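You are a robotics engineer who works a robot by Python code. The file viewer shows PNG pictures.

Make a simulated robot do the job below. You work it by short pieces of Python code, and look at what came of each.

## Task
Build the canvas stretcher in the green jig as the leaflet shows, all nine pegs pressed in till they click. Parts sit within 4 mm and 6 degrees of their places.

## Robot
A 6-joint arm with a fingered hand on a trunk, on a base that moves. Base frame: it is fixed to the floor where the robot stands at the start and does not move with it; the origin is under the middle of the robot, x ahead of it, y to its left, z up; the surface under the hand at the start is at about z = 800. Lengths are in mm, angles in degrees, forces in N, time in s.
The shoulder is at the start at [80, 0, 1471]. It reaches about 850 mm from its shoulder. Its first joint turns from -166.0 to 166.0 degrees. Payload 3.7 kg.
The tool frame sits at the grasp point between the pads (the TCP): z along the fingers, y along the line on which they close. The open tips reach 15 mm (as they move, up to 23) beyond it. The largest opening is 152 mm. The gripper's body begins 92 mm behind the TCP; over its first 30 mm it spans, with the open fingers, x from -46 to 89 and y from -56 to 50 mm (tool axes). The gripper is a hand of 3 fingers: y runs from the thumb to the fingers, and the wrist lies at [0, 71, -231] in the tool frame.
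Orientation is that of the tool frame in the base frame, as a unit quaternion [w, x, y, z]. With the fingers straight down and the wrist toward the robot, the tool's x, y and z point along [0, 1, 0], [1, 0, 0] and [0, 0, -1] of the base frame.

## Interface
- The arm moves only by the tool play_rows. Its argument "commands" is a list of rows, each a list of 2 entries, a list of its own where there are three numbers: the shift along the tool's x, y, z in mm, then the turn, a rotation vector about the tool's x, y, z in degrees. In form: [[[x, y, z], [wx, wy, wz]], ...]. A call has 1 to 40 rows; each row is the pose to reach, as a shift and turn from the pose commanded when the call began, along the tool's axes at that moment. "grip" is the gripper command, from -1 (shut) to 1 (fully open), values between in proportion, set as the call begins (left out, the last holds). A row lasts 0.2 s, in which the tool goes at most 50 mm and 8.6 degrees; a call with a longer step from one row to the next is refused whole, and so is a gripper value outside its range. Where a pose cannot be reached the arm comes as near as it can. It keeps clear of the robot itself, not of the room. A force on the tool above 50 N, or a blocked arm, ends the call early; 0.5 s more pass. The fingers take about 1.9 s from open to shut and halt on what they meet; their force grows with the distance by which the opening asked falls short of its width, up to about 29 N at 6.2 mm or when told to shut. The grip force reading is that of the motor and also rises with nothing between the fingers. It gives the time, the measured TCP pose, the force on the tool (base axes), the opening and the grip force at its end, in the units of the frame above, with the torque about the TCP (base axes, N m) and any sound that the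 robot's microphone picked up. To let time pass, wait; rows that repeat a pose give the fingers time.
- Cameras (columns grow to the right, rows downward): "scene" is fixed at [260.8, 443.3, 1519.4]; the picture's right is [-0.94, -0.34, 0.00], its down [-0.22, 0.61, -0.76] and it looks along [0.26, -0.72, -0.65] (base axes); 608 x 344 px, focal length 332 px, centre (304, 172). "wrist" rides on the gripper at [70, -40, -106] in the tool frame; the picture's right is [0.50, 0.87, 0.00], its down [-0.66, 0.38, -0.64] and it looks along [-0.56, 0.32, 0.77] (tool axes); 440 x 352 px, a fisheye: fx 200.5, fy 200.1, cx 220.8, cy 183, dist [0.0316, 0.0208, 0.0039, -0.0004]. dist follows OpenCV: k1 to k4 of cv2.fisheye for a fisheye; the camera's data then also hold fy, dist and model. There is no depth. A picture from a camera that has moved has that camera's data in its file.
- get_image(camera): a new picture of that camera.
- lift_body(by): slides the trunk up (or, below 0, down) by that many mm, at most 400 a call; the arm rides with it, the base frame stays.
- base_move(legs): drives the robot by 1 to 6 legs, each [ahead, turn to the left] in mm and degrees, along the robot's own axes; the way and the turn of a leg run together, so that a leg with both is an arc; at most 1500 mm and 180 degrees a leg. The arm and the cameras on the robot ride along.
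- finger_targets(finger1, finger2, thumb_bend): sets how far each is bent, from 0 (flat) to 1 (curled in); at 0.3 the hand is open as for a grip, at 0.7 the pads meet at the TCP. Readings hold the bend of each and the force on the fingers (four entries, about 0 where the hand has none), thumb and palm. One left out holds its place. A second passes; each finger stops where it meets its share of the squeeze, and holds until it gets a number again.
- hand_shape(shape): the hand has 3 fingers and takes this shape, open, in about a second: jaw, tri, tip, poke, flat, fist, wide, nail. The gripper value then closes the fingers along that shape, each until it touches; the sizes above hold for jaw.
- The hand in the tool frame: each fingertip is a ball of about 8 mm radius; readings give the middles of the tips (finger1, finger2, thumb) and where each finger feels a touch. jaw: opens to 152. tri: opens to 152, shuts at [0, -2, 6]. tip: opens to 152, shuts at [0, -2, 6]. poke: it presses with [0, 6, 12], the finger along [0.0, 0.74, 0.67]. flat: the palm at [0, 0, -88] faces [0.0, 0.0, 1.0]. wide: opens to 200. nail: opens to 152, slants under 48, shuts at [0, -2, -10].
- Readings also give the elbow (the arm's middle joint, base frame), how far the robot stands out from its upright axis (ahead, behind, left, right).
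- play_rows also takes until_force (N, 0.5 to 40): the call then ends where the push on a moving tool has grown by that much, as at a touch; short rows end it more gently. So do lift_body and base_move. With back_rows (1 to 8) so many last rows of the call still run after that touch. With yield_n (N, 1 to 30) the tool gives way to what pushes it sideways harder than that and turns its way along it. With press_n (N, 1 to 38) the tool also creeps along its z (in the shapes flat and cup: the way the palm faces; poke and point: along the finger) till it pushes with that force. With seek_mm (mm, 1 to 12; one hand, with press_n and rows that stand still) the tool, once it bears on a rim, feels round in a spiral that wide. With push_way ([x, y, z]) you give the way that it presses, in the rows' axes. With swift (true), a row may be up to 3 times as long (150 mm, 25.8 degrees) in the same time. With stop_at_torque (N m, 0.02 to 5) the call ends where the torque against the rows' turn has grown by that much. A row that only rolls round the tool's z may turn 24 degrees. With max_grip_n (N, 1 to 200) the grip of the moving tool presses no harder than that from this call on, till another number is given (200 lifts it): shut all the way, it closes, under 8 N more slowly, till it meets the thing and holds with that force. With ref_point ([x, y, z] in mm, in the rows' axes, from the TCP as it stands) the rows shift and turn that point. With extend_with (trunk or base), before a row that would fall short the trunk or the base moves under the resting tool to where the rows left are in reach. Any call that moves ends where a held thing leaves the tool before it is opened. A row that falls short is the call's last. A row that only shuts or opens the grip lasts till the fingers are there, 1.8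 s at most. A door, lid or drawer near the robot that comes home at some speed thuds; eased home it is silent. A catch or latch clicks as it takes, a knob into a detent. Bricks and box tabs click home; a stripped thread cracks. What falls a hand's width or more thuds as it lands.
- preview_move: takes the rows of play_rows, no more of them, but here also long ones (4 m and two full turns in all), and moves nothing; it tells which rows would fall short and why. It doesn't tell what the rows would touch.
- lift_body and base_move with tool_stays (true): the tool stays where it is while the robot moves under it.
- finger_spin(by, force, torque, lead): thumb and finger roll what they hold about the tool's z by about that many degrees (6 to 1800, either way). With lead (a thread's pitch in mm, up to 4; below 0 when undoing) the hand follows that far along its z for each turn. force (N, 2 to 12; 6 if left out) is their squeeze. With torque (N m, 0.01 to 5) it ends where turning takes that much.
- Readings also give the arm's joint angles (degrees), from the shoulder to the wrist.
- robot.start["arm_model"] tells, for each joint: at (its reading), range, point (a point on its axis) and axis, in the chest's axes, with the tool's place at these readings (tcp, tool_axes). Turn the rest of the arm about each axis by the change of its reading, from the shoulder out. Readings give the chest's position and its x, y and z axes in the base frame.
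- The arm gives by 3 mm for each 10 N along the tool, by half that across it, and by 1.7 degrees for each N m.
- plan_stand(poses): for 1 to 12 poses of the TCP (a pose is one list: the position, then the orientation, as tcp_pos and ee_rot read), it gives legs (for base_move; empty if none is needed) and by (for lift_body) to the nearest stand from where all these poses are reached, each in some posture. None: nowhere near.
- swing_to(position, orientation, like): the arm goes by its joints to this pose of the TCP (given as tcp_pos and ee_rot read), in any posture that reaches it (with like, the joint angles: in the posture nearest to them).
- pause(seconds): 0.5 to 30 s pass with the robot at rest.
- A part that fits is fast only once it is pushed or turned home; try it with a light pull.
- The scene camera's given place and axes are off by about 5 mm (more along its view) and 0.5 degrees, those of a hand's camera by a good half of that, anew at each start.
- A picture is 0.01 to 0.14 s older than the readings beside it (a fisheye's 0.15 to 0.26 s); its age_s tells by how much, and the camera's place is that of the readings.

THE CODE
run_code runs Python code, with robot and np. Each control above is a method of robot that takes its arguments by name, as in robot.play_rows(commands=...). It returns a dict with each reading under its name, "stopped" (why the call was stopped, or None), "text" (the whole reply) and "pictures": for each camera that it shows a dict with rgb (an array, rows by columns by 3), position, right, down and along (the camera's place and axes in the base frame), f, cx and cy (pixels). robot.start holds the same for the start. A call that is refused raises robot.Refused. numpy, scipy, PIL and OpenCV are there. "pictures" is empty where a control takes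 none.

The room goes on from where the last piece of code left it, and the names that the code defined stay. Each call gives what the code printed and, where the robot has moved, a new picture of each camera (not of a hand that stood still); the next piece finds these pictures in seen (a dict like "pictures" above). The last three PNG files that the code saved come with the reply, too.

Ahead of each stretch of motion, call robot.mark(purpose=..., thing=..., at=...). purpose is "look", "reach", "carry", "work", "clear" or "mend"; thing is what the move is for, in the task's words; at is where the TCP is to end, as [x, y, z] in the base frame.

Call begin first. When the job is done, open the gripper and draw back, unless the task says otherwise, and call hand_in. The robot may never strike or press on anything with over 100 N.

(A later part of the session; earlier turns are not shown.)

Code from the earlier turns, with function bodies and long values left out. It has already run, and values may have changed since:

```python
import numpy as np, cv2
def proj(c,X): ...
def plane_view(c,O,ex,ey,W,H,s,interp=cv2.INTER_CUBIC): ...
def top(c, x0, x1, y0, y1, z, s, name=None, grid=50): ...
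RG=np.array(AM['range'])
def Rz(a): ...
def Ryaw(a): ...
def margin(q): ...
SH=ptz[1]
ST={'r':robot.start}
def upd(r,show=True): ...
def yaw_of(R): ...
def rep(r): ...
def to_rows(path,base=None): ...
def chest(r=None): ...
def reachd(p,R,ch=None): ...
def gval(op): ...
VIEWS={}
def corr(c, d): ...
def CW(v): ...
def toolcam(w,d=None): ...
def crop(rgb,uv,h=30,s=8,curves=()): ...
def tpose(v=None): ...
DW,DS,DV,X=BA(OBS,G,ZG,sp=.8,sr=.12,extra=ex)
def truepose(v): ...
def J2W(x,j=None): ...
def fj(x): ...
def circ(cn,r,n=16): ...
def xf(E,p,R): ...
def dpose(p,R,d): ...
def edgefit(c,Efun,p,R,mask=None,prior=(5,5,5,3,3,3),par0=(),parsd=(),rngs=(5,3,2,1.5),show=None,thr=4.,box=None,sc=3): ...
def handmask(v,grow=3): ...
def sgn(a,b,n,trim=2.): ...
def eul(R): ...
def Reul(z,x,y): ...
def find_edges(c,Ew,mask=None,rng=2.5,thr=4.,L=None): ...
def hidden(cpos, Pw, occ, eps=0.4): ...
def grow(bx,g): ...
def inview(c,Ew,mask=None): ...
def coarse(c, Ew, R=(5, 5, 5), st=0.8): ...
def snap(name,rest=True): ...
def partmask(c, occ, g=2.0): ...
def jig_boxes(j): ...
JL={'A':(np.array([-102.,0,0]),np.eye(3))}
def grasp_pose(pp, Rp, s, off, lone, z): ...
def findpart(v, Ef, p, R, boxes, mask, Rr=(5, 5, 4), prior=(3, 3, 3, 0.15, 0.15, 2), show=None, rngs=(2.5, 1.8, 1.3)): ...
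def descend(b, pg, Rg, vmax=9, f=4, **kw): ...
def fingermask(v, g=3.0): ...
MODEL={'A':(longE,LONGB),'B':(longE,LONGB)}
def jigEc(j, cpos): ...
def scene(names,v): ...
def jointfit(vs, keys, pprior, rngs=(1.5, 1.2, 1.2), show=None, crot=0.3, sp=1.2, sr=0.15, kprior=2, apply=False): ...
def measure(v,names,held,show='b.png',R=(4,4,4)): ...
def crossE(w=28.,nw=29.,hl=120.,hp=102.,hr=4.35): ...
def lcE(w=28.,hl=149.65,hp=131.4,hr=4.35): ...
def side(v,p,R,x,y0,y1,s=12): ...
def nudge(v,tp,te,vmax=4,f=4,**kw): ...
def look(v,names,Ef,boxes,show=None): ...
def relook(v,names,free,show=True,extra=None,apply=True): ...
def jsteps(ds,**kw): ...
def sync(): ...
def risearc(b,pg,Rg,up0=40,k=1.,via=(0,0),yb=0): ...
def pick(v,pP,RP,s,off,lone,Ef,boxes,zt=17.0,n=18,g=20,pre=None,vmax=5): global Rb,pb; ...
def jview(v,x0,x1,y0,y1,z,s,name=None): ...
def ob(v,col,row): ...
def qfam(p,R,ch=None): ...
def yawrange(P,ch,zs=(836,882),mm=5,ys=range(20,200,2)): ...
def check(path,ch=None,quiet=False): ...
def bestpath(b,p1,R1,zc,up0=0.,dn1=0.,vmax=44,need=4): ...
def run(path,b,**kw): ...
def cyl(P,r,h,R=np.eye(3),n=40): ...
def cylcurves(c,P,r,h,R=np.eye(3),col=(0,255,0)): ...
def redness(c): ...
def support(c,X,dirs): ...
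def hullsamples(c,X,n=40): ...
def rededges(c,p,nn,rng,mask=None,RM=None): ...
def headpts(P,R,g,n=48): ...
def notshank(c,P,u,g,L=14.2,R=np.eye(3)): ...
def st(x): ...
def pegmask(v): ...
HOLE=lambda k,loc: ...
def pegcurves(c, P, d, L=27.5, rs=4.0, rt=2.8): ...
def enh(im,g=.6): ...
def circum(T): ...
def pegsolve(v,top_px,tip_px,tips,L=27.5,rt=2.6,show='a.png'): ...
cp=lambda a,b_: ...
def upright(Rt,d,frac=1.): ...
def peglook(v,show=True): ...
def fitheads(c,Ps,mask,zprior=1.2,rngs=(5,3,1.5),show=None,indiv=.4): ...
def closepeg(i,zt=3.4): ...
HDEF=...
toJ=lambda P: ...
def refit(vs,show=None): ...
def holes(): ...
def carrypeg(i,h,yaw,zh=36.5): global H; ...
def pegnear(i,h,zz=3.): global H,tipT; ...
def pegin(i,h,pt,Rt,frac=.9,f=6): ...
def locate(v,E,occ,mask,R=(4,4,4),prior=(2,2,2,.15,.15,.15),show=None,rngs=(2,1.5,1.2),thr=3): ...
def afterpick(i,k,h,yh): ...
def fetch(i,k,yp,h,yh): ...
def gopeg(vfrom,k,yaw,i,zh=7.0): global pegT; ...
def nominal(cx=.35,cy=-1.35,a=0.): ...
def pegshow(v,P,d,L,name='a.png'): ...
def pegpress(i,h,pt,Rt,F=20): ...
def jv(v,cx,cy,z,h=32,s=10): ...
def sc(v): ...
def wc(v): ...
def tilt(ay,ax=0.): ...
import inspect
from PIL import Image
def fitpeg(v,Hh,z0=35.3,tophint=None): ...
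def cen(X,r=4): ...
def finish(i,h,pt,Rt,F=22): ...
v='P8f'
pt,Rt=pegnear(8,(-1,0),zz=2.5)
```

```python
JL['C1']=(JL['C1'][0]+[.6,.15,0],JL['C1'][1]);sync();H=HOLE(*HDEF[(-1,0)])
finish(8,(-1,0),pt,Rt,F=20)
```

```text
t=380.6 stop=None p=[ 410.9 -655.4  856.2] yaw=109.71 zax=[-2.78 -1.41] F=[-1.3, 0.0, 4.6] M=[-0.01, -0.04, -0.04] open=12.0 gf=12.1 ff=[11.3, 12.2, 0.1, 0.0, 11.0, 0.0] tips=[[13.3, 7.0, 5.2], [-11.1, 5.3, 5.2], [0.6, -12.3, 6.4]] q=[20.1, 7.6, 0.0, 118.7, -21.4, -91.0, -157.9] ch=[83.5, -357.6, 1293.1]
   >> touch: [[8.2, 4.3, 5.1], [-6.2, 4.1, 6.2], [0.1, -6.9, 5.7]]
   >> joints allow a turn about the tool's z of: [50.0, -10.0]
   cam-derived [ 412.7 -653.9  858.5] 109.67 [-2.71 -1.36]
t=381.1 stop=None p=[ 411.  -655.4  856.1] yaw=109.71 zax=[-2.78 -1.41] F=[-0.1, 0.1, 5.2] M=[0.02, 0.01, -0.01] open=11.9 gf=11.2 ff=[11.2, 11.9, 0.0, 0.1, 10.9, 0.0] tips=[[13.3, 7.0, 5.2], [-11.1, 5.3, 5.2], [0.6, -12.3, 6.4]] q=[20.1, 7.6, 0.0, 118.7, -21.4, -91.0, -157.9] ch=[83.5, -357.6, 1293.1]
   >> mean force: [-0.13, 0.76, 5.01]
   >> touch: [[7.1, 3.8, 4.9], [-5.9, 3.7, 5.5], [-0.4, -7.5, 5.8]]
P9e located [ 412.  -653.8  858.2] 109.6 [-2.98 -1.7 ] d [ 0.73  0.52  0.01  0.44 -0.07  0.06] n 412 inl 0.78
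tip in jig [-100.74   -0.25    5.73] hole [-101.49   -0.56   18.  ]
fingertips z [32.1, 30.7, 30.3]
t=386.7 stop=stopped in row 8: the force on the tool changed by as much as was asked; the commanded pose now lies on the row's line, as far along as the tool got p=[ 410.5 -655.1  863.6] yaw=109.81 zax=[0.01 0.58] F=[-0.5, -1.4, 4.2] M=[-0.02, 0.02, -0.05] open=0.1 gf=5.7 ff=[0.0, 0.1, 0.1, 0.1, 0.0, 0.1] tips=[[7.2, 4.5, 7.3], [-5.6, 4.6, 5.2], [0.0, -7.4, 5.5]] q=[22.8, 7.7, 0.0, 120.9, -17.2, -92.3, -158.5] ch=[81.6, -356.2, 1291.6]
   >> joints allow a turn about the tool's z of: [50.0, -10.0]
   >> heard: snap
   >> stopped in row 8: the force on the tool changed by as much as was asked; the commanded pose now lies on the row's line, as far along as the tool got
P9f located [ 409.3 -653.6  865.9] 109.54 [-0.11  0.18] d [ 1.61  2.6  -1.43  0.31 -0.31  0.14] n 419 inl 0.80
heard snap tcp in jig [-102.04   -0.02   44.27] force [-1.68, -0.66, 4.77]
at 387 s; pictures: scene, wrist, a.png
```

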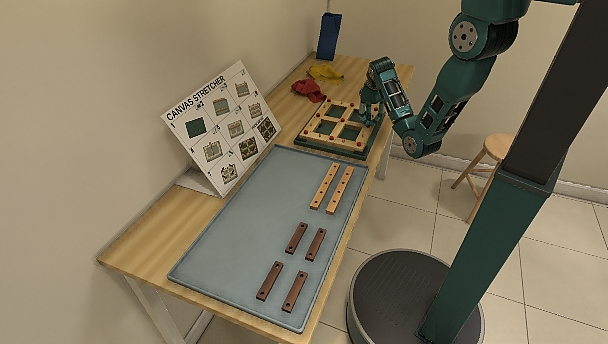

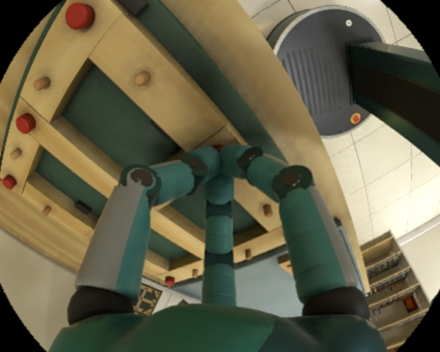

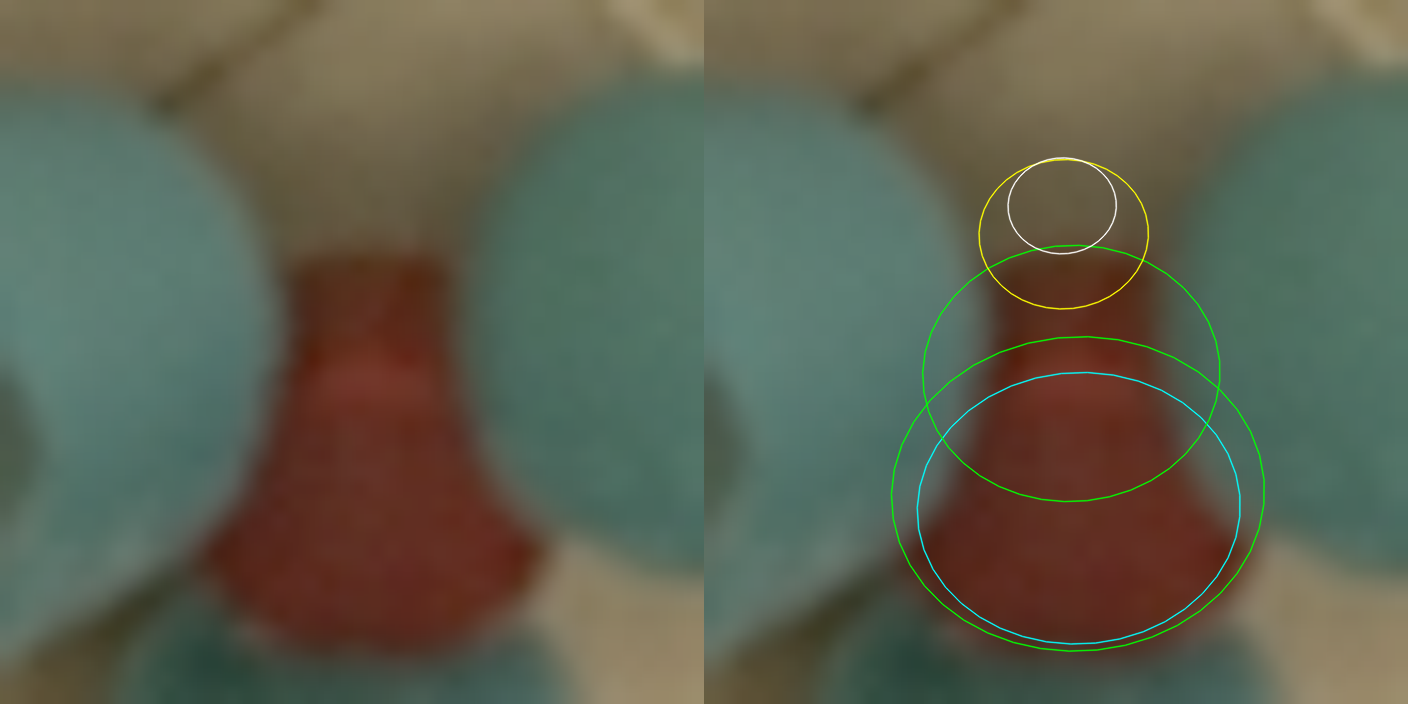

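```python
for v in VIEWS:
    try:
        c=VIEWS[v]['w'];u=proj(c,np.array([[465,60,817.],[458,-83,817.]]));d=np.linalg.norm(c['position']-[460,-10,817])
        if d<420: print(v,np.round(c['position']),np.round(u).tolist(),round(d),v in DV)
    except Exception as e: print(v,e)
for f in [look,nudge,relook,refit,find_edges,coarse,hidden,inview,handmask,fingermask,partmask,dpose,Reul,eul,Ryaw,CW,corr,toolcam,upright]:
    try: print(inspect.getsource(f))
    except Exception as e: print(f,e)
print(MODEL['C1'][1]);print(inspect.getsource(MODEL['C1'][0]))
```

```text
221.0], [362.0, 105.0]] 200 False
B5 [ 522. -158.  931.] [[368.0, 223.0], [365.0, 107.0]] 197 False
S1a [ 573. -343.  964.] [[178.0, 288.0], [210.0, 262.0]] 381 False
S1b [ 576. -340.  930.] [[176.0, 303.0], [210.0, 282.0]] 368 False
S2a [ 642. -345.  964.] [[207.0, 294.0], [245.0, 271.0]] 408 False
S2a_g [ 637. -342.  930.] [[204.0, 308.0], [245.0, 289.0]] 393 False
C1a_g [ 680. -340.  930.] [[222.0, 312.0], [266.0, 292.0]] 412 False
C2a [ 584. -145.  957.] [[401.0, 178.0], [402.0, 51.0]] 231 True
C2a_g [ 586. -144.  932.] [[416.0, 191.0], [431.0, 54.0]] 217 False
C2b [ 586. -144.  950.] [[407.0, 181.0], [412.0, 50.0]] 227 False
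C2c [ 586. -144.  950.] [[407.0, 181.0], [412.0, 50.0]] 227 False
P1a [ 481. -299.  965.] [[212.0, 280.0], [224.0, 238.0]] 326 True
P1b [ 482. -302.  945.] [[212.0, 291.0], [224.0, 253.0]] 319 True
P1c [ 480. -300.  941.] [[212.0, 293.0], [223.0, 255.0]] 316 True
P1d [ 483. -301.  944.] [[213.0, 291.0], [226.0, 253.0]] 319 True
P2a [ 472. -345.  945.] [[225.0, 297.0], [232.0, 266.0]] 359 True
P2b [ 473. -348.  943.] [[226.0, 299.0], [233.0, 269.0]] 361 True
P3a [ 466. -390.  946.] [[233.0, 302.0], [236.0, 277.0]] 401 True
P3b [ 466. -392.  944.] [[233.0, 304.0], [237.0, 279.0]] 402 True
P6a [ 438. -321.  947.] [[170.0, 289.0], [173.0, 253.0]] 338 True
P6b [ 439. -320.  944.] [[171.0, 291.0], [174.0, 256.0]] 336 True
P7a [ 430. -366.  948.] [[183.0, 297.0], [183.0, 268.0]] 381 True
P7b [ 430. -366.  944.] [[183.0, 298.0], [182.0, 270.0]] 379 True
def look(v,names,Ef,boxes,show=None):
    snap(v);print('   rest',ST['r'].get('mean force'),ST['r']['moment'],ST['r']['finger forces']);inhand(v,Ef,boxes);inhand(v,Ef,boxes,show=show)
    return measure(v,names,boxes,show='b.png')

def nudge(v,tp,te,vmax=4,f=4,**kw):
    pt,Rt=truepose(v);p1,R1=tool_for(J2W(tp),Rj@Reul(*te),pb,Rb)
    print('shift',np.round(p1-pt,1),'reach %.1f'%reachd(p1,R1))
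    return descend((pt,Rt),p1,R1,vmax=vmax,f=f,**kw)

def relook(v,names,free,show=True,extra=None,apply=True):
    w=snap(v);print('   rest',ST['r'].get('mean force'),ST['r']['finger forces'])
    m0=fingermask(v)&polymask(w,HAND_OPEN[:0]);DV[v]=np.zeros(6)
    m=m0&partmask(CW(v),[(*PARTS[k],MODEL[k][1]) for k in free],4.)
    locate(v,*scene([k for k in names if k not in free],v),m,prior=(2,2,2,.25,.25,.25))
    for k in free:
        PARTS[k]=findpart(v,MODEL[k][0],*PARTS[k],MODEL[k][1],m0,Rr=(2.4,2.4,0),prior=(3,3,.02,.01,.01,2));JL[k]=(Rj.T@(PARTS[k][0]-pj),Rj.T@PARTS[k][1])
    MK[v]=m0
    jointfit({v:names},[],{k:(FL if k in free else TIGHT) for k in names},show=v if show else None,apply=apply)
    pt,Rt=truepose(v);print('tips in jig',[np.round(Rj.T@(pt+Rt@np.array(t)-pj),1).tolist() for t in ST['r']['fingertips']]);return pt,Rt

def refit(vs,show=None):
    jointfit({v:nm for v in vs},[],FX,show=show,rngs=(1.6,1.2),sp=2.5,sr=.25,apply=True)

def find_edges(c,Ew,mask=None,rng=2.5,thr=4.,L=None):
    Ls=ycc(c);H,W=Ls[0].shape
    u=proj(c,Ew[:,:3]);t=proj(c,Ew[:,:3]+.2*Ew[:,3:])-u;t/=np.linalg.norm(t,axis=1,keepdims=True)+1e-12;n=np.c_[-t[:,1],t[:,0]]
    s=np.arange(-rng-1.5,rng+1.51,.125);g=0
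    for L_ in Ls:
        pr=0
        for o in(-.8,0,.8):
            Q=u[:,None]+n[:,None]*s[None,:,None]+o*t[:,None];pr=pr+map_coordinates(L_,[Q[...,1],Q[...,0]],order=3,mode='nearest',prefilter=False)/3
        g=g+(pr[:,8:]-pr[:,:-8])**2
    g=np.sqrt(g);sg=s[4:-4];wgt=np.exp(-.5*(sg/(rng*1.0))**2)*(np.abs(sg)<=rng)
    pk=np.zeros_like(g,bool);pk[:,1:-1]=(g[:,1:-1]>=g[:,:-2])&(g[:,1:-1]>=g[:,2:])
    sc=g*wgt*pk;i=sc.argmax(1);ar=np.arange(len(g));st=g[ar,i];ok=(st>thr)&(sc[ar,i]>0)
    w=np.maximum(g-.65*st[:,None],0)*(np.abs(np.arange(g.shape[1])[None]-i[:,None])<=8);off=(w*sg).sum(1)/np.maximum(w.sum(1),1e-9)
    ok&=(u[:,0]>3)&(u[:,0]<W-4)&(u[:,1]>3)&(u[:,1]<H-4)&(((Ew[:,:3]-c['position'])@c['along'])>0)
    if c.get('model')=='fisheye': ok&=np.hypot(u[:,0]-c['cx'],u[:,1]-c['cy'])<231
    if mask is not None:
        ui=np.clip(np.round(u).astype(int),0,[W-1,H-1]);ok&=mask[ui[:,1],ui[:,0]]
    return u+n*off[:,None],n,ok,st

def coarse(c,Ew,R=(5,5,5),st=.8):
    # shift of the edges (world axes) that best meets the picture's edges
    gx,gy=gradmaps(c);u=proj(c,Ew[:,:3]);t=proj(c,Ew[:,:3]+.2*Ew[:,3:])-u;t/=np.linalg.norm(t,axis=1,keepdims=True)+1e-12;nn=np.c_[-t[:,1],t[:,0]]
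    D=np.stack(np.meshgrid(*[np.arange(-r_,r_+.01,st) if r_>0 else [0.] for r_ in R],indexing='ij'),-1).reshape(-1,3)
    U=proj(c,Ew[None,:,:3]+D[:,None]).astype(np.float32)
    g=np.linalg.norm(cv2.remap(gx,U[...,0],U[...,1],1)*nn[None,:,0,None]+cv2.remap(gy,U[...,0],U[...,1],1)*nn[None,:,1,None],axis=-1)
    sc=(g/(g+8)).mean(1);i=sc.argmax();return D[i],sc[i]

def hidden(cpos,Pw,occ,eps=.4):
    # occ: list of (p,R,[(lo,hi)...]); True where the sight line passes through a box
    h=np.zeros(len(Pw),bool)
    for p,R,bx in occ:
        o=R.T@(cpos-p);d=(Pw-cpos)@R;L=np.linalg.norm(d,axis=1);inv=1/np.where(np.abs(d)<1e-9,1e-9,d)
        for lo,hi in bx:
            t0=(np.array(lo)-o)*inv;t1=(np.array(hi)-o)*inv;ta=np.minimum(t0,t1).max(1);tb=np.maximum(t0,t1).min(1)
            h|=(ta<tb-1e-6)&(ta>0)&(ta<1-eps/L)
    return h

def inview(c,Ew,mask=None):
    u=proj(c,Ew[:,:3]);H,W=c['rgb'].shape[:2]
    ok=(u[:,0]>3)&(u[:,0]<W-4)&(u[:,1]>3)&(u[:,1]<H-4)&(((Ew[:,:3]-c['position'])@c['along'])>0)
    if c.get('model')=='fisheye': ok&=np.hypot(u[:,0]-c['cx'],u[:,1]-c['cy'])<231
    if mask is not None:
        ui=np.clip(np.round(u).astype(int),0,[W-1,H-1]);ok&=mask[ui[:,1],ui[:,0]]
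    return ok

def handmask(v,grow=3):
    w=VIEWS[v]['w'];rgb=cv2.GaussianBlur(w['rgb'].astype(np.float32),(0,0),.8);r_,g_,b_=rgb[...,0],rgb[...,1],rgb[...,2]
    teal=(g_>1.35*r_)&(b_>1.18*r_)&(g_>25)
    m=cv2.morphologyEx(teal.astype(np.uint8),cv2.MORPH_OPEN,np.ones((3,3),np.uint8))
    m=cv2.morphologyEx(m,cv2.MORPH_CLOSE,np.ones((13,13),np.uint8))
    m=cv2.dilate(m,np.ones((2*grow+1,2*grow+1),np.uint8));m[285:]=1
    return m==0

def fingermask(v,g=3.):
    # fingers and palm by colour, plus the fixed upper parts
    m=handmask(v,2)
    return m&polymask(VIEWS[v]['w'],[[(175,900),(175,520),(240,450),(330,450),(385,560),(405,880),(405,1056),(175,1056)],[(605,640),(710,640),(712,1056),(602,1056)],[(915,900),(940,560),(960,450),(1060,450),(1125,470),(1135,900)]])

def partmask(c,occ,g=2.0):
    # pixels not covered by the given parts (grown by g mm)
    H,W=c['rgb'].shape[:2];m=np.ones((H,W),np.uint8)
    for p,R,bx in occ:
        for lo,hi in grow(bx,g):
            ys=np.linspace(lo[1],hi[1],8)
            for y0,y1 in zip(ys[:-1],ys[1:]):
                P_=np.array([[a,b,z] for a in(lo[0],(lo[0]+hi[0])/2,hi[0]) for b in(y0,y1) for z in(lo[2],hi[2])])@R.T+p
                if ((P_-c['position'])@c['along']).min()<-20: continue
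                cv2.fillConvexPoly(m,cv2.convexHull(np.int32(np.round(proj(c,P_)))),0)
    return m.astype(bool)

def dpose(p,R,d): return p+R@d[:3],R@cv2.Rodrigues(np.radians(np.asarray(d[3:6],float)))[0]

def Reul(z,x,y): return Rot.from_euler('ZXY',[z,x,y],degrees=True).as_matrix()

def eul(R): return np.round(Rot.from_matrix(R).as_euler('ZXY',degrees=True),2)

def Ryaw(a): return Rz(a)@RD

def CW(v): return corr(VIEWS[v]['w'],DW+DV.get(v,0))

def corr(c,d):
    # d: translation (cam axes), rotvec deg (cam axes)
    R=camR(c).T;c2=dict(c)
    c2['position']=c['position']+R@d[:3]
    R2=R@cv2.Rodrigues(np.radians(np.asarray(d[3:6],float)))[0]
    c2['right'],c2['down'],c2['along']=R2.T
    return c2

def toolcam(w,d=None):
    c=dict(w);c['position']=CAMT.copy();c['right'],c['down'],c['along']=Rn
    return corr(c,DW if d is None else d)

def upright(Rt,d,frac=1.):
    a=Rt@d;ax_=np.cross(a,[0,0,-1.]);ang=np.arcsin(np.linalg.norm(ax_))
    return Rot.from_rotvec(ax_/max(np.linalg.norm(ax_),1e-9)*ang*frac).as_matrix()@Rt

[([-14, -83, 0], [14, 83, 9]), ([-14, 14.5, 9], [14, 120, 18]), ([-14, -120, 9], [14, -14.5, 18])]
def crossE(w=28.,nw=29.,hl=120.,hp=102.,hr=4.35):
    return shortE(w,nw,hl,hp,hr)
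at 387 s; pictures: none, as the robot has not moved
```

```python
for v in VIEWS:
    c=VIEWS[v]['w'];u=proj(c,np.array([[465,60,817.],[458,-83,817.]]));d=np.linalg.norm(c['position']-[460,-10,817])
    if d<240: print(v,np.round(c['position']),np.round(u).tolist(),round(d),v in DV)
def tv(v,x0,x1,y0,y1,z,s): return plane_view(CW(v),[x1,y1,z],[0,-1,0],[-1,0,0],y1-y0,x1-x0,s)
Image.fromarray(np.vstack([enh(tv(v,400,530,-150,135,817,4),.7) for v in ('C2a','B5')])).save('a.png')
```

```text
A_dn [656. -49. 930.] [[480.0, 89.0], [475.0, -116.0]] 229 False
A_dn2 [656. -49. 930.] [[480.0, 89.0], [475.0, -116.0]] 229 False
A_grip [656. -49. 930.] [[480.0, 89.0], [475.0, -116.0]] 229 False
B1 [ 522. -160.  964.] [[354.0, 203.0], [340.0, 94.0]] 218 False
B2 [ 523. -158.  930.] [[368.0, 222.0], [365.0, 105.0]] 197 False
B3 [ 523. -158.  930.] [[367.0, 223.0], [365.0, 106.0]] 197 False
B4 [ 523. -159.  934.] [[366.0, 221.0], [362.0, 105.0]] 200 False
B5 [ 522. -158.  931.] [[368.0, 223.0], [365.0, 107.0]] 197 False
C2a [ 584. -145.  957.] [[401.0, 178.0], [402.0, 51.0]] 231 True
C2a_g [ 586. -144.  932.] [[416.0, 191.0], [431.0, 54.0]] 217 False
C2b [ 586. -144.  950.] [[407.0, 181.0], [412.0, 50.0]] 227 False
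C2c [ 586. -144.  950.] [[407.0, 181.0], [412.0, 50.0]] 227 False
at 387 s; pictures: a.png
```

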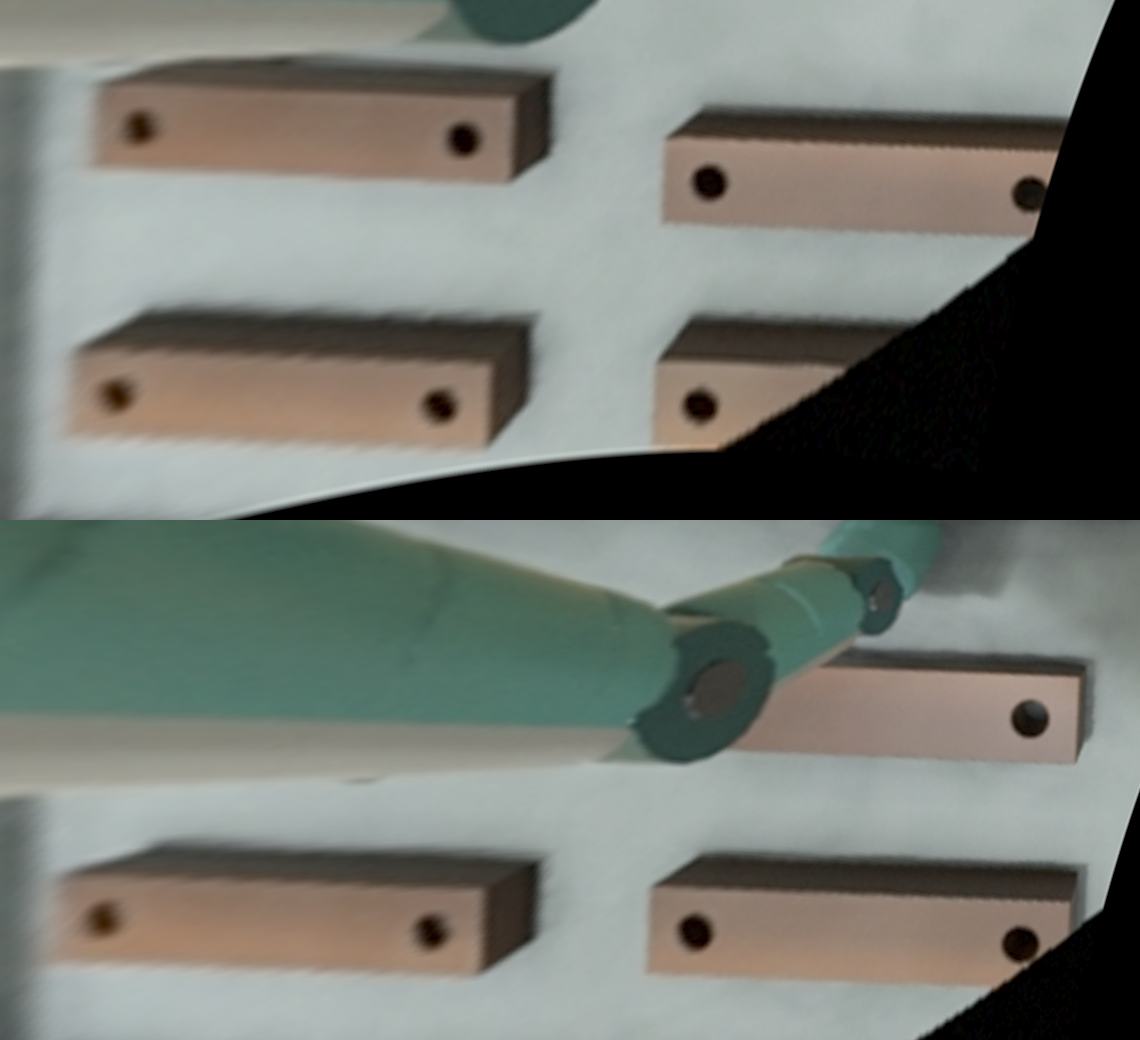

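```python
def braceE(w=22.,hl=52.,t=12.,hp=40.,hr=4.5):
    E=[]
    for z in (0,t):
        for s in(-1,1):
            E+=[sgn([s*w/2,-hl,z],[s*w/2,hl,z],30),sgn([-w/2,s*hl,z],[w/2,s*hl,z],8,1.5)]
    for s in(-1,1):
        E.append(circ([0,s*hp,t],hr,16))
        for s2 in(-1,1): E.append(sgn([s2*w/2,s*hl,0],[s2*w/2,s*hl,t],3,2))
    return np.vstack(E)
BB=[([-11,-52,0],[11,52,12])]
BR0={'b1':(497.3,59,-2),'b2':(430.5,65,-2),'b3':(483.5,-82.5,-2),'b4':(427.5,-80,-2)}
res={}
for v in ('C2a','B1','B5','C2c'):
    c=CW(v);m=fingermask(v)
    for k,(x,y,a) in BR0.items():
        p=np.array([x,y,806.5]);R=Rz(a);E0=braceE();Ew=xf(E0,p,R);vis=~hidden(c['position'],Ew[:,:3],[(p,R,grow(BB,-.15))])
        ok=inview(c,Ew,m)&vis
        if ok.sum()<.85*vis.sum(): continue
        d,_=coarse(c,Ew[ok],(6,6,0));p=p+d
        top_=E0[:,2]>.1
        p,R,par,info=edgefit(c,lambda *a:braceE(*a)[vis],p,R,m,prior=(4,4,1.5,.1,.1,3),par0=(22,52,12,40,4.5),parsd=(2,2,2,2,1),rngs=(2.5,1.8,1.3),show='a.png' if (v,k)==('B1','b4') or (v,k)==('C2a','b1') else None)
        print(v,k,np.round(p,1),eul(R)[0],np.round(par,2),info['n'],info['inl'])
```

```text
C2a b2 [430.8  64.2 806.7] -2.04 [21.73 51.61 11.01 40.17  4.07] 150 0.98
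B1 b4 [429.3 -83.1 806.1] -2.1 [21.38 50.83 13.72 39.3   4.36] 154 0.93
B5 b2 [429.5  65.9 806.9] -2.24 [21.74 51.92 11.1  40.53  4.12] 151 0.87
at 387 s; pictures: a.png
```

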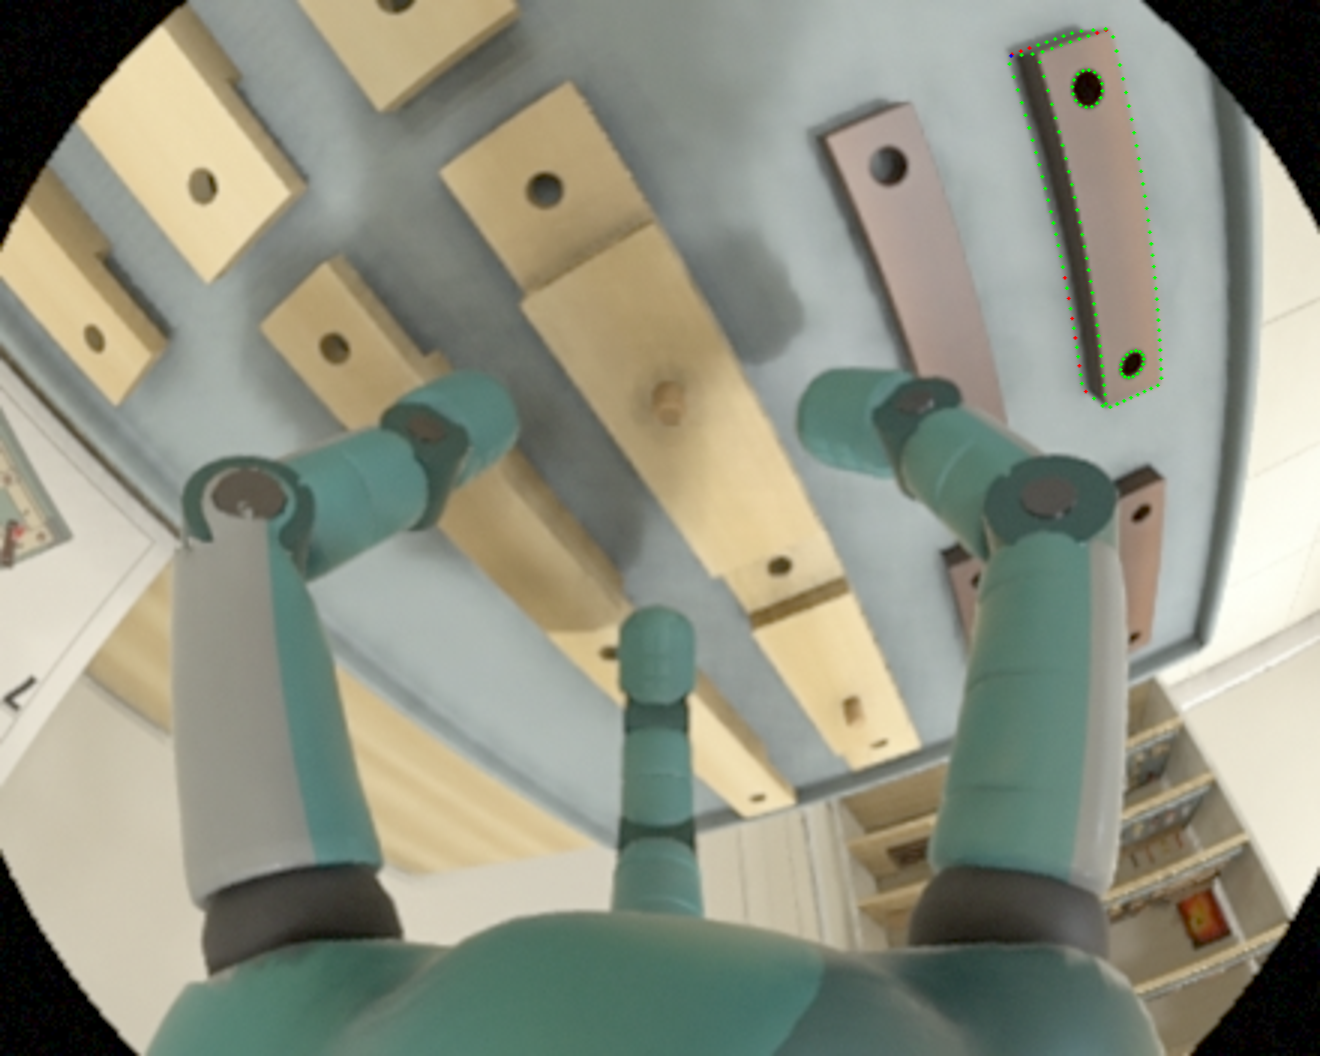

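```python
DW_=lambda sx,sy:(np.array([102.*sx,74.9*sy,18]),np.array([45.4*sx,131.5*sy,18]))
def dowelcurves(c,P,r=4.,rt=2.8,h=12.,ht=3.):
    out=[]
    for z,r_,col in((0,r,(0,255,0)),(h-ht,r,(255,255,0)),(h,rt,(0,255,255))):
        u=proj(c,circ(P+[0,0,z],r_,32)[:,:3]);out.append((np.vstack([u,u[:1]]),col))
    return out
ims=[]
for v,off,ds in (('P6c',(-.3,0),[(-1,1,0),(-1,1,1),(1,1,0)]),('P7c',(.3,-.3),[(1,-1,0),(1,1,0)]),('P8c',(.6,-.8),[(-1,-1,1),(-1,-1,0)]),('P9c',(.1,-.5),[(-1,-1,0),(-1,-1,1),(-1,1,0)]),('M3',(.6,.3),[(1,-1,1),(-1,-1,1)])):
    c=CW(v)
    for sx,sy,j in ds:
        P=J2W(DW_(sx,sy)[j]+[off[0],off[1],0]);u=proj(c,P+[0,0,6])
        a=crop(enh(c['rgb'],.9),u,14,10);b_=crop(enh(c['rgb'],.9),u,14,10,dowelcurves(c,P));cv2.putText(a,f'{v} {sx},{sy},{j}',(4,14),0,.5,(0,0,255),1);ims.append(np.vstack([a,b_]))
Image.fromarray(np.hstack(ims[:6])).save('a.png');Image.fromarray(np.hstack(ims[6:])).save('b.png')
```

```text
at 387 s; pictures: a.png, b.png
```

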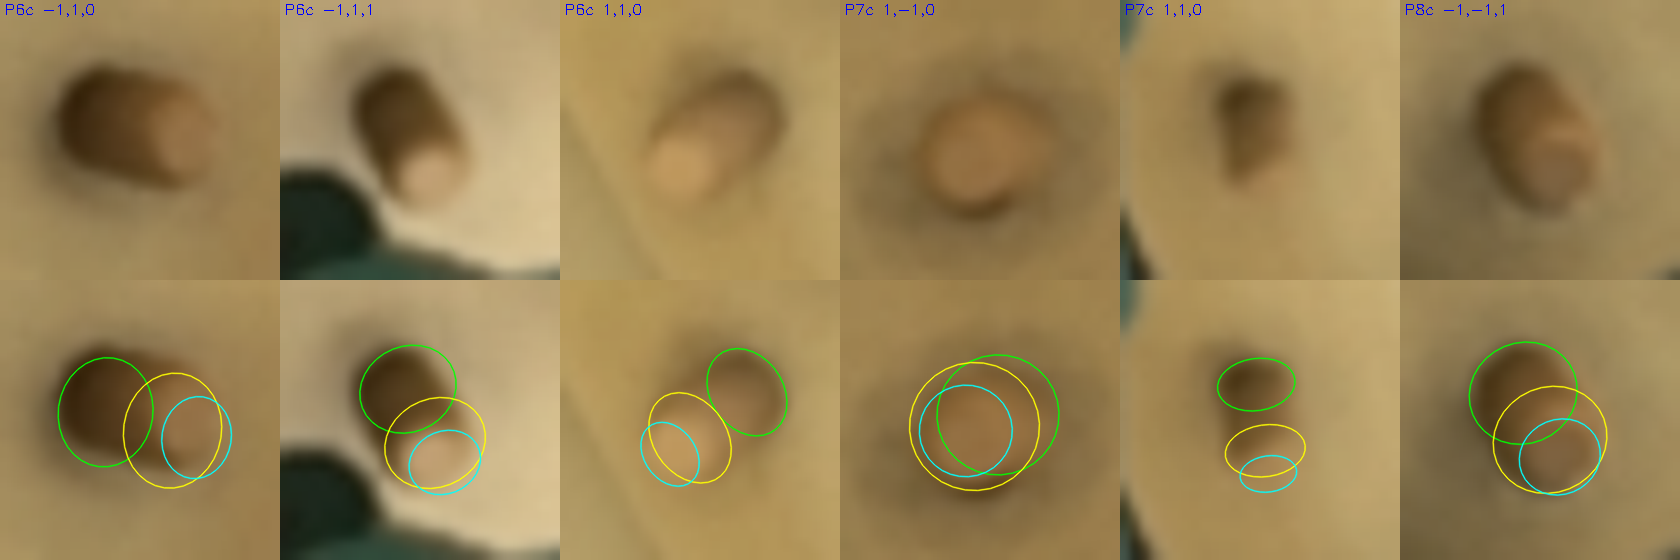

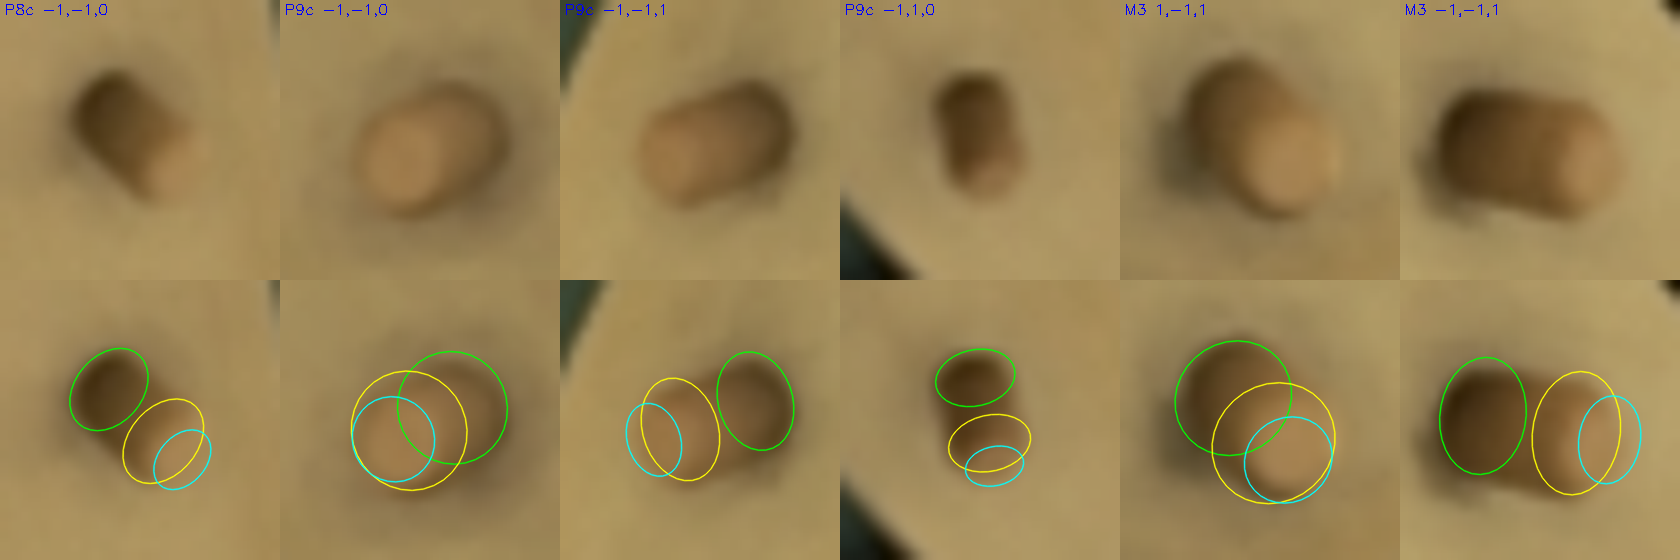

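```python
print(ST['r']['stands out'],ST['r'].get('trunk travel'),[ (k,ST['r'][k]) for k in ST['r'] if 'robot' in k]);print(RG)
BR={'b1':np.array([497.3,59,806.5]),'b2':np.array([430.5,64.5,806.5]),'b3':np.array([483.8,-83,806.5]),'b4':np.array([428.5,-81.5,806.5])}
CN={(sx,sy):J2W([73.7*sx+.2,103.2*sy-.4,18]) for sx in(-1,1) for sy in(-1,1)}
c0,C0=chest()
def feas(P,yaw,zs,ch):
    m=99;dm=0
    for z in zs:
        p=np.r_[P[:2],z];R=Ryaw(yaw);q=qfam(p,R,ch);m=min(m,-99 if q is None else margin(q));dm=max(dm,reachd(p,R,ch))
    return m,dm
Hs=range(1240,1500,30)
print('            ',list(Hs))
for k,P in BR.items():
    for yaw in(178,118,58):
        print(k,yaw,' '.join('%4.0f/%3.0f'%feas(P,yaw,(824,865),(np.r_[c0[:2],h],C0)) for h in Hs))
for k,P in CN.items():
    for yaw in((42.5,162.5,102.5) if k[0]*k[1]>0 else (132.5,72.5,12.5)):
        print(k,yaw,' '.join('%4.0f/%3.0f'%feas(P,yaw,(857,885),(np.r_[c0[:2],h],C0)) for h in Hs))
```

```text
[459.0, 268.0, 304.0, 304.0] None [('robot x, y, heading', [81.4, -355.3, -19.7])]
[[-164.  164.]
 [ -66.  124.]
 [   0.    0.]
 [   2.  147.]
 [-164.  164.]
 [-115.   55.]
 [-172.  172.]]
             [1240, 1270, 1300, 1330, 1360, 1390, 1420, 1450, 1480]
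b1 178   24/552   28/563   33/575   38/588   25/603  -99/619  -99/636  -99/653  -99/672
b1 118  -99/619  -99/629  -99/640  -99/652  -99/665  -99/679  -99/695  -99/711  -99/728
b1 58  -99/655  -99/664  -99/675  -99/686  -99/699  -99/712  -99/727  -99/742  -99/759
b2 178   16/527   20/539   25/551   30/565   35/581   33/597  -99/614  -99/633  -99/652
b2 118   -8/594   -3/604  -99/615  -99/628  -99/641  -99/656  -99/672  -99/689  -99/706
b2 58  -99/623  -99/633  -99/644  -99/656  -99/669  -99/683  -99/699  -99/715  -99/732
b3 178   13/438   17/451   22/466   27/483   33/500   38/519   43/539   49/560   45/582
b3 118  -14/502  -10/514   -6/527   -2/542    2/558    7/575   13/593  -99/612  -99/631
b3 58  -38/545  -33/556  -28/568  -22/582  -15/596  -99/612  -99/629  -99/647  -99/666
b4 178    7/409   12/423   17/439   22/457   27/476   32/495   38/516   43/538   49/560
b4 118  -20/473  -17/486  -13/500   -9/515   -5/532    0/549    6/568   12/588  -99/609
b4 58  -45/510  -40/522  -35/535  -29/550  -23/565  -17/582   -9/600  -99/619  -99/638
(-1, -1) 42.5   -4/488   -0/498    4/510    8/523   12/538   17/554   22/571   28/589  -99/608
(-1, -1) 162.5  -99/438  -99/450  -99/463  -99/477  -99/493  -99/510  -99/529  -99/548  -99/568
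(-1, -1) 102.5   12/430   13/442   15/455   17/470   19/486   21/503   23/522   25/542   29/562
(-1, 1) 132.5    4/305    6/321    7/339    9/359   11/380   12/402   14/425   16/449   18/473
(-1, 1) 72.5  -13/357   -9/371   -4/386    0/404    5/422    9/442   14/463   19/485   24/508
(-1, 1) 12.5  -41/415  -39/427  -35/441  -31/456  -26/473  -21/490  -16/510  -10/530   -4/551
(1, -1) 132.5   -3/522   -2/532   -2/543   -1/555   -1/569   -0/584    1/600  -99/617  -99/635
(1, -1) 72.5   20/565   24/574   28/584   33/596  -99/609  -99/623  -99/638  -99/654  -99/671
(1, -1) 12.5  -99/632  -99/640  -99/649  -99/660  -99/672  -99/684  -99/698  -99/713  -99/729
(1, 1) 42.5  -18/524  -15/533  -11/544   -7/557   -2/570    3/585   10/601  -99/618  -99/636
(1, 1) 162.5  -99/424  -99/436  -99/449  -99/464  -99/481  -99/498  -99/517  -99/537  -99/558
(1, 1) 102.5    8/457   13/467   17/480   22/494   26/509   31/526   36/544   42/563   45/583
at 387 s; pictures: none, as the robot has not moved
```

```python
bx=np.array(ST['r']['robot x, y, heading']);print(c0,C0,SH)
def chs(hd,h,fw=0):
    Rr=Rz(hd-bx[2]);o=np.r_[bx[:2],0];cc=o+Rr@(c0-o)+fw*np.array([np.cos(np.radians(hd)),np.sin(np.radians(hd)),0]);return np.r_[cc[:2],h],Rr@C0
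Hs=range(1290,1470,25)
print('                 ',list(Hs))
for hd in(-20,-35,-50,-65,-80):
    for k,yaw in(((1,-1),132.5),((1,1),42.5),((-1,-1),42.5),((-1,1),132.5)):
        print(hd,k,yaw,' '.join('%4.0f/%3.0f'%feas(CN[k],yaw,(857,880),chs(hd,h)) for h in Hs))
    for k in('b3','b4'): print(hd,k,'     178',' '.join('%4.0f/%3.0f'%feas(BR[k],178,(824,865),chs(hd,h)) for h in Hs))
    print()
```

```text
[  81.9 -356.5 1291.8] [[ 0.9423  0.3347 -0.0007]
 [-0.3347  0.9423  0.0003]
 [ 0.0007  0.      1.    ]] [79.93824005  0.10850913  0.09999915]
                  [1290, 1315, 1340, 1365, 1390, 1415, 1440, 1465]
-20 (1, -1) 132.5   -2/539   -1/549   -1/560   -1/571    0/584    1/597  -99/611  -99/626
-20 (1, 1) 42.5  -12/540   -8/550   -5/561   -0/573    4/585   10/599  -99/613  -99/627
-20 (-1, -1) 42.5    3/506    6/516   10/528   14/540   18/554   22/568   27/582   32/598
-20 (-1, 1) 132.5    7/333    9/349   10/366   11/383   13/402   14/421   16/441   17/461
-20 b3      178   21/461   25/475   29/489   34/504   38/520   43/536   47/553   52/571
-20 b4      178   15/434   19/448   24/463   28/479   32/496   37/513   41/531   46/549

-35 (1, -1) 132.5    0/535    1/545    2/556    2/568    3/580    4/594  -99/608  -99/623
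-35 (1, 1) 42.5  -13/545   -9/555   -5/566   -1/577    4/590   10/603  -99/617  -99/632
-35 (-1, -1) 42.5    1/501    4/511    8/523   11/535   15/549   20/563   24/578   29/593
-35 (-1, 1) 132.5   10/334   12/350   14/367   15/384   17/403   19/422   20/442   22/462
-35 b3      178   22/479   26/492   31/506   35/520   39/536   44/552   49/568   42/586
-35 b4      178   17/452   21/466   25/480   29/495   33/511   38/528   42/545   47/563

-50 (1, -1) 132.5    3/537    3/547    4/558    5/569    6/582    8/595  -99/609  -99/624
-50 (1, 1) 42.5  -12/556   -9/565   -4/576    0/587    6/599  -99/612  -99/626  -99/640
-50 (-1, -1) 42.5   -1/501    3/512    6/523   10/536   14/549   18/564   23/578   28/594
-50 (-1, 1) 132.5   13/341   15/356   17/373   19/390   21/408   23/427   25/447   27/467
-50 b3      178   25/498   29/510   33/523   37/537   42/552   46/568   44/584   28/601
-50 b4      178   19/470   23/483   27/497   31/512   35/527   40/543   44/560   48/578

-65 (1, -1) 132.5    5/544    6/554    7/565    8/576    9/589   11/602  -99/616  -99/631
-65 (1, 1) 42.5  -10/570   -6/580   -2/590    4/601  -99/613  -99/626  -99/639  -99/653
-65 (-1, -1) 42.5   -2/508    2/518    5/530    9/542   13/555   17/569   22/584   28/599
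-65 (-1, 1) 132.5   16/353   18/367   20/383   22/400   24/418   26/437   28/456   30/475
-65 b3      178   27/516   31/527   35/540   40/554   44/568   44/583   30/599  -99/616
-65 b4      178   21/487   25/499   29/513   33/527   38/542   42/558   44/575   38/592

-80 (1, -1) 132.5    8/557    8/566   10/577   11/588   13/600  -99/613  -99/627  -99/642
-80 (1, 1) 42.5   -7/588   -2/597  -99/607  -99/618  -99/630  -99/642  -99/655  -99/669
-80 (-1, -1) 42.5   -2/519    2/530    5/541    9/553   13/566   18/580   23/594  -99/609
-80 (-1, 1) 132.5   17/368   20/382   22/397   24/414   26/431   28/449   30/467   33/486
-80 b3      178   30/532   34/543   36/556   36/569   36/583   32/598  -99/613  -99/629
-80 b4      178   23/501   27/514   31/527   31/541   31/555   31/571   31/587   24/604
at 387 s; pictures: none, as the robot has not moved
```

```python
Image.fromarray(np.vstack([enh(top(CW(v),365,525,-150,150,z,3.5,grid=20),.8) for v,z in (('B1',806.5),('P6a',806.5))])).save('a.png')
BB=[([-11,-52,0],[11,52,12])]
def brE(): return braceE(21.8,51.8,12.,40.,4.2)
b=truepose('P9f');pg,Rg=grasp_pose(BR['b1'],Rz(-2.1),0,7.5,'th',846);print(pg,yaw_of(Rg))
path=bestpath(b,pg,Rg,888,up0=10,dn1=0);print(np.round([np.r_[p,yaw_of(R)] for p,R in path]))
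print(robot.preview_move(commands=to_rows(path,b))['text'])
```

```text
[489.80503705  59.27482782 846.        ] 177.9
rows 20 margin 5.6 reach 559.5 bulge 5
[[ 410. -652.  879.  110.]
 [ 413. -625.  887.  113.]
 [ 417. -584.  888.  118.]
 [ 422. -542.  888.  123.]
 [ 427. -501.  888.  127.]
 [ 431. -459.  888.  132.]
 [ 436. -418.  888.  136.]
 [ 441. -376.  888.  141.]
 [ 445. -335.  888.  145.]
 [ 450. -293.  888.  149.]
 [ 455. -252.  888.  153.]
 [ 459. -210.  888.  157.]
 [ 464. -168.  888.  160.]
 [ 469. -127.  888.  164.]
 [ 473.  -85.  888.  167.]
 [ 478.  -44.  888.  170.]
 [ 483.   -2.  888.  173.]
 [ 487.   38.  879.  176.]
 [ 489.   56.  860.  178.]
 [ 490.   59.  846.  178.]]
every row is in reach
fingertips at the last pose, as now bent (base frame): [[482.0, 52.0, 841.0], [483.0, 65.0, 842.0], [494.0, 58.0, 842.0]]
at 387 s; pictures: scene, wrist, a.png
```

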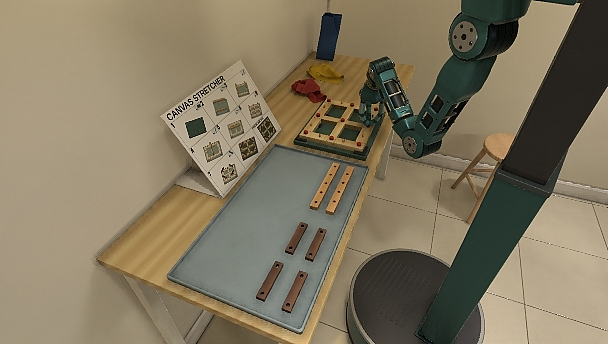

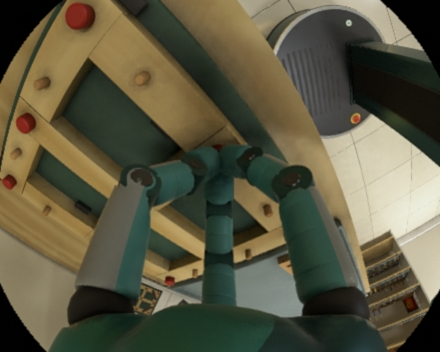

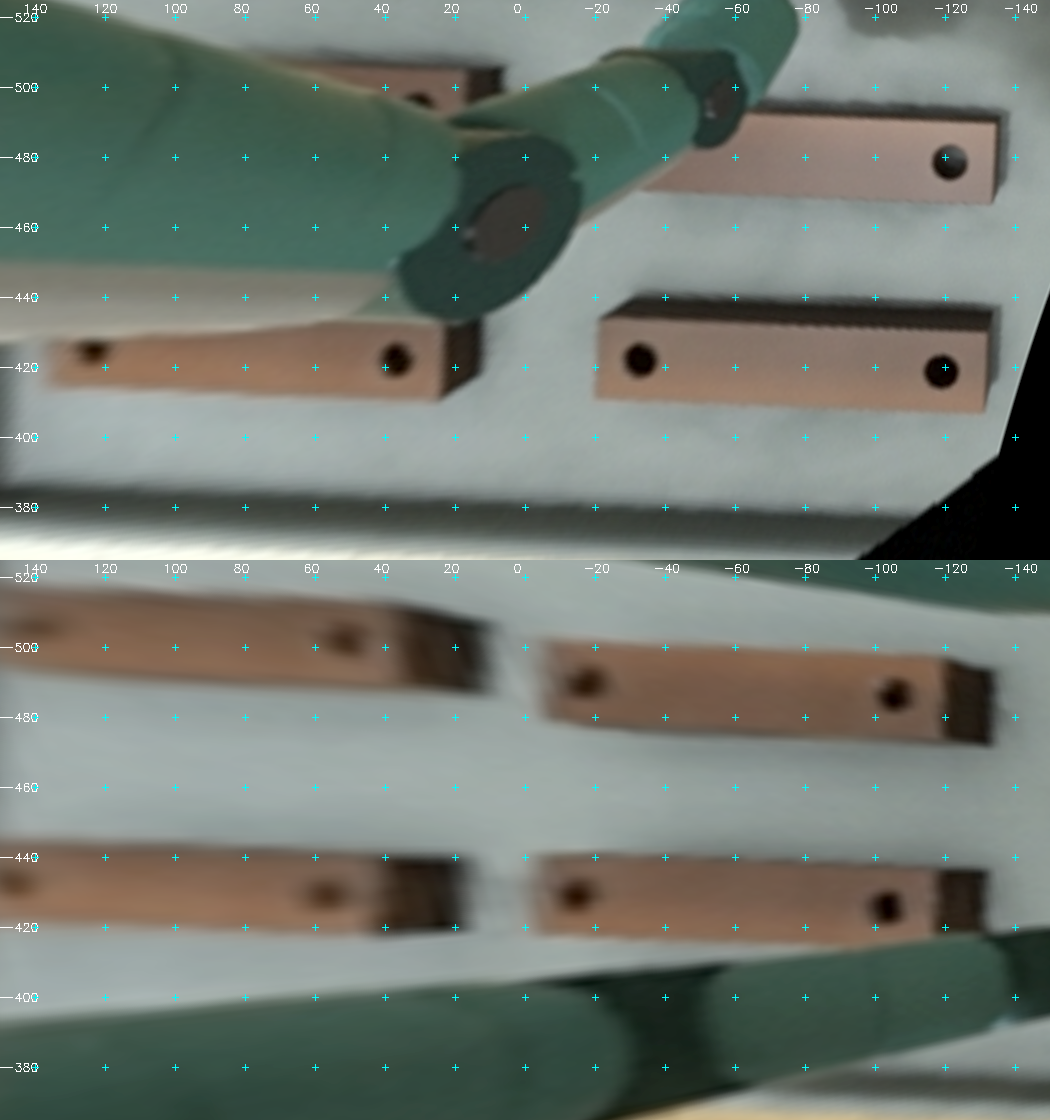

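```python
robot.mark(purpose='reach',thing='first dark corner brace',at=[490.,59.,823.])
r=run(path,b,grip=gval(50))
v='K1a';snap(v);rep(ST['r']);DV[v]=np.zeros(6);m=fingermask(v)
pP,RP=findpart(v,brE,BR['b1'],Rz(-2.1),BB,m,Rr=(6,6,3),prior=(3,3,3,.15,.15,2),show='a.png');print(tpose(v)[0])
p2,R2,par,info=edgefit(CW(v),lambda *a:braceE(*a)[~hidden(CW(v)['position'],xf(brE(),pP,RP)[:,:3],[(pP,RP,grow(BB,-.3))])],pP,RP,m,prior=(4,4,1.5,.1,.1,3),par0=(21.8,51.8,12,40,4.2),parsd=(1,1,2,.05,1),rngs=(1.8,1.3));print(p2,eul(R2),par,info)
```

```text
t=391.6 stop=None p=[484.2  58.6 848.9] yaw=178.06 zax=[0.01 0.49] F=[0.0, 0.3, 0.2] M=[-0.01, -0.03, -0.03] open=49.7 gf=0.1 ff=[0.1, 0.0, 0.0, 0.0, 0.0, 0.0] tips=[[28.4, 15.8, 6.1], [-28.2, 16.4, 7.1], [-0.2, -32.8, 6.4]] q=[-79.6, 40.5, 0.0, 62.2, -34.8, -82.4, -119.5] ch=[82.8, -357.7, 1291.9]
   >> joints allow a turn about the tool's z of: [40.0, -40.0]
t=392.1 stop=None p=[484.2  58.3 848.9] yaw=178.05 zax=[0.09 0.4 ] F=[-0.2, -0.1, -0.2] M=[0.0, 0.03, 0.0] open=49.7 gf=0.0 ff=[0.1, 0.1, 0.1, 0.0, 0.0, 0.1] tips=[[28.4, 15.8, 6.1], [-28.2, 16.4, 7.1], [-0.2, -32.8, 6.4]] q=[-79.6, 40.4, 0.0, 62.4, -34.8, -82.5, -119.5] ch=[82.7, -357.7, 1291.9]
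   >> mean force: [0.29, 0.01, -0.19]
part [496.63  59.15 804.95] [-2.87  2.2  -0.  ] coarse [-0.4 -0.4  0.2] 110 0.82
[485.44277379  59.74957701 849.60553115]
[496.59650507  59.54977688 804.14433434] [-2.84  2.19 -0.01] [21.63262444 51.52907595 12.63322487 39.99819899  4.20430221] {'n': 122, 'med': 0.17, 'inl': 0.84, 'd': array([-0.05,  0.37, -0.82, -0.02, -0.  ,  0.03, 21.63, 51.53, 12.63, 40.  ,  4.2 ])}
at 392 s; pictures: scene, wrist, a.png
```

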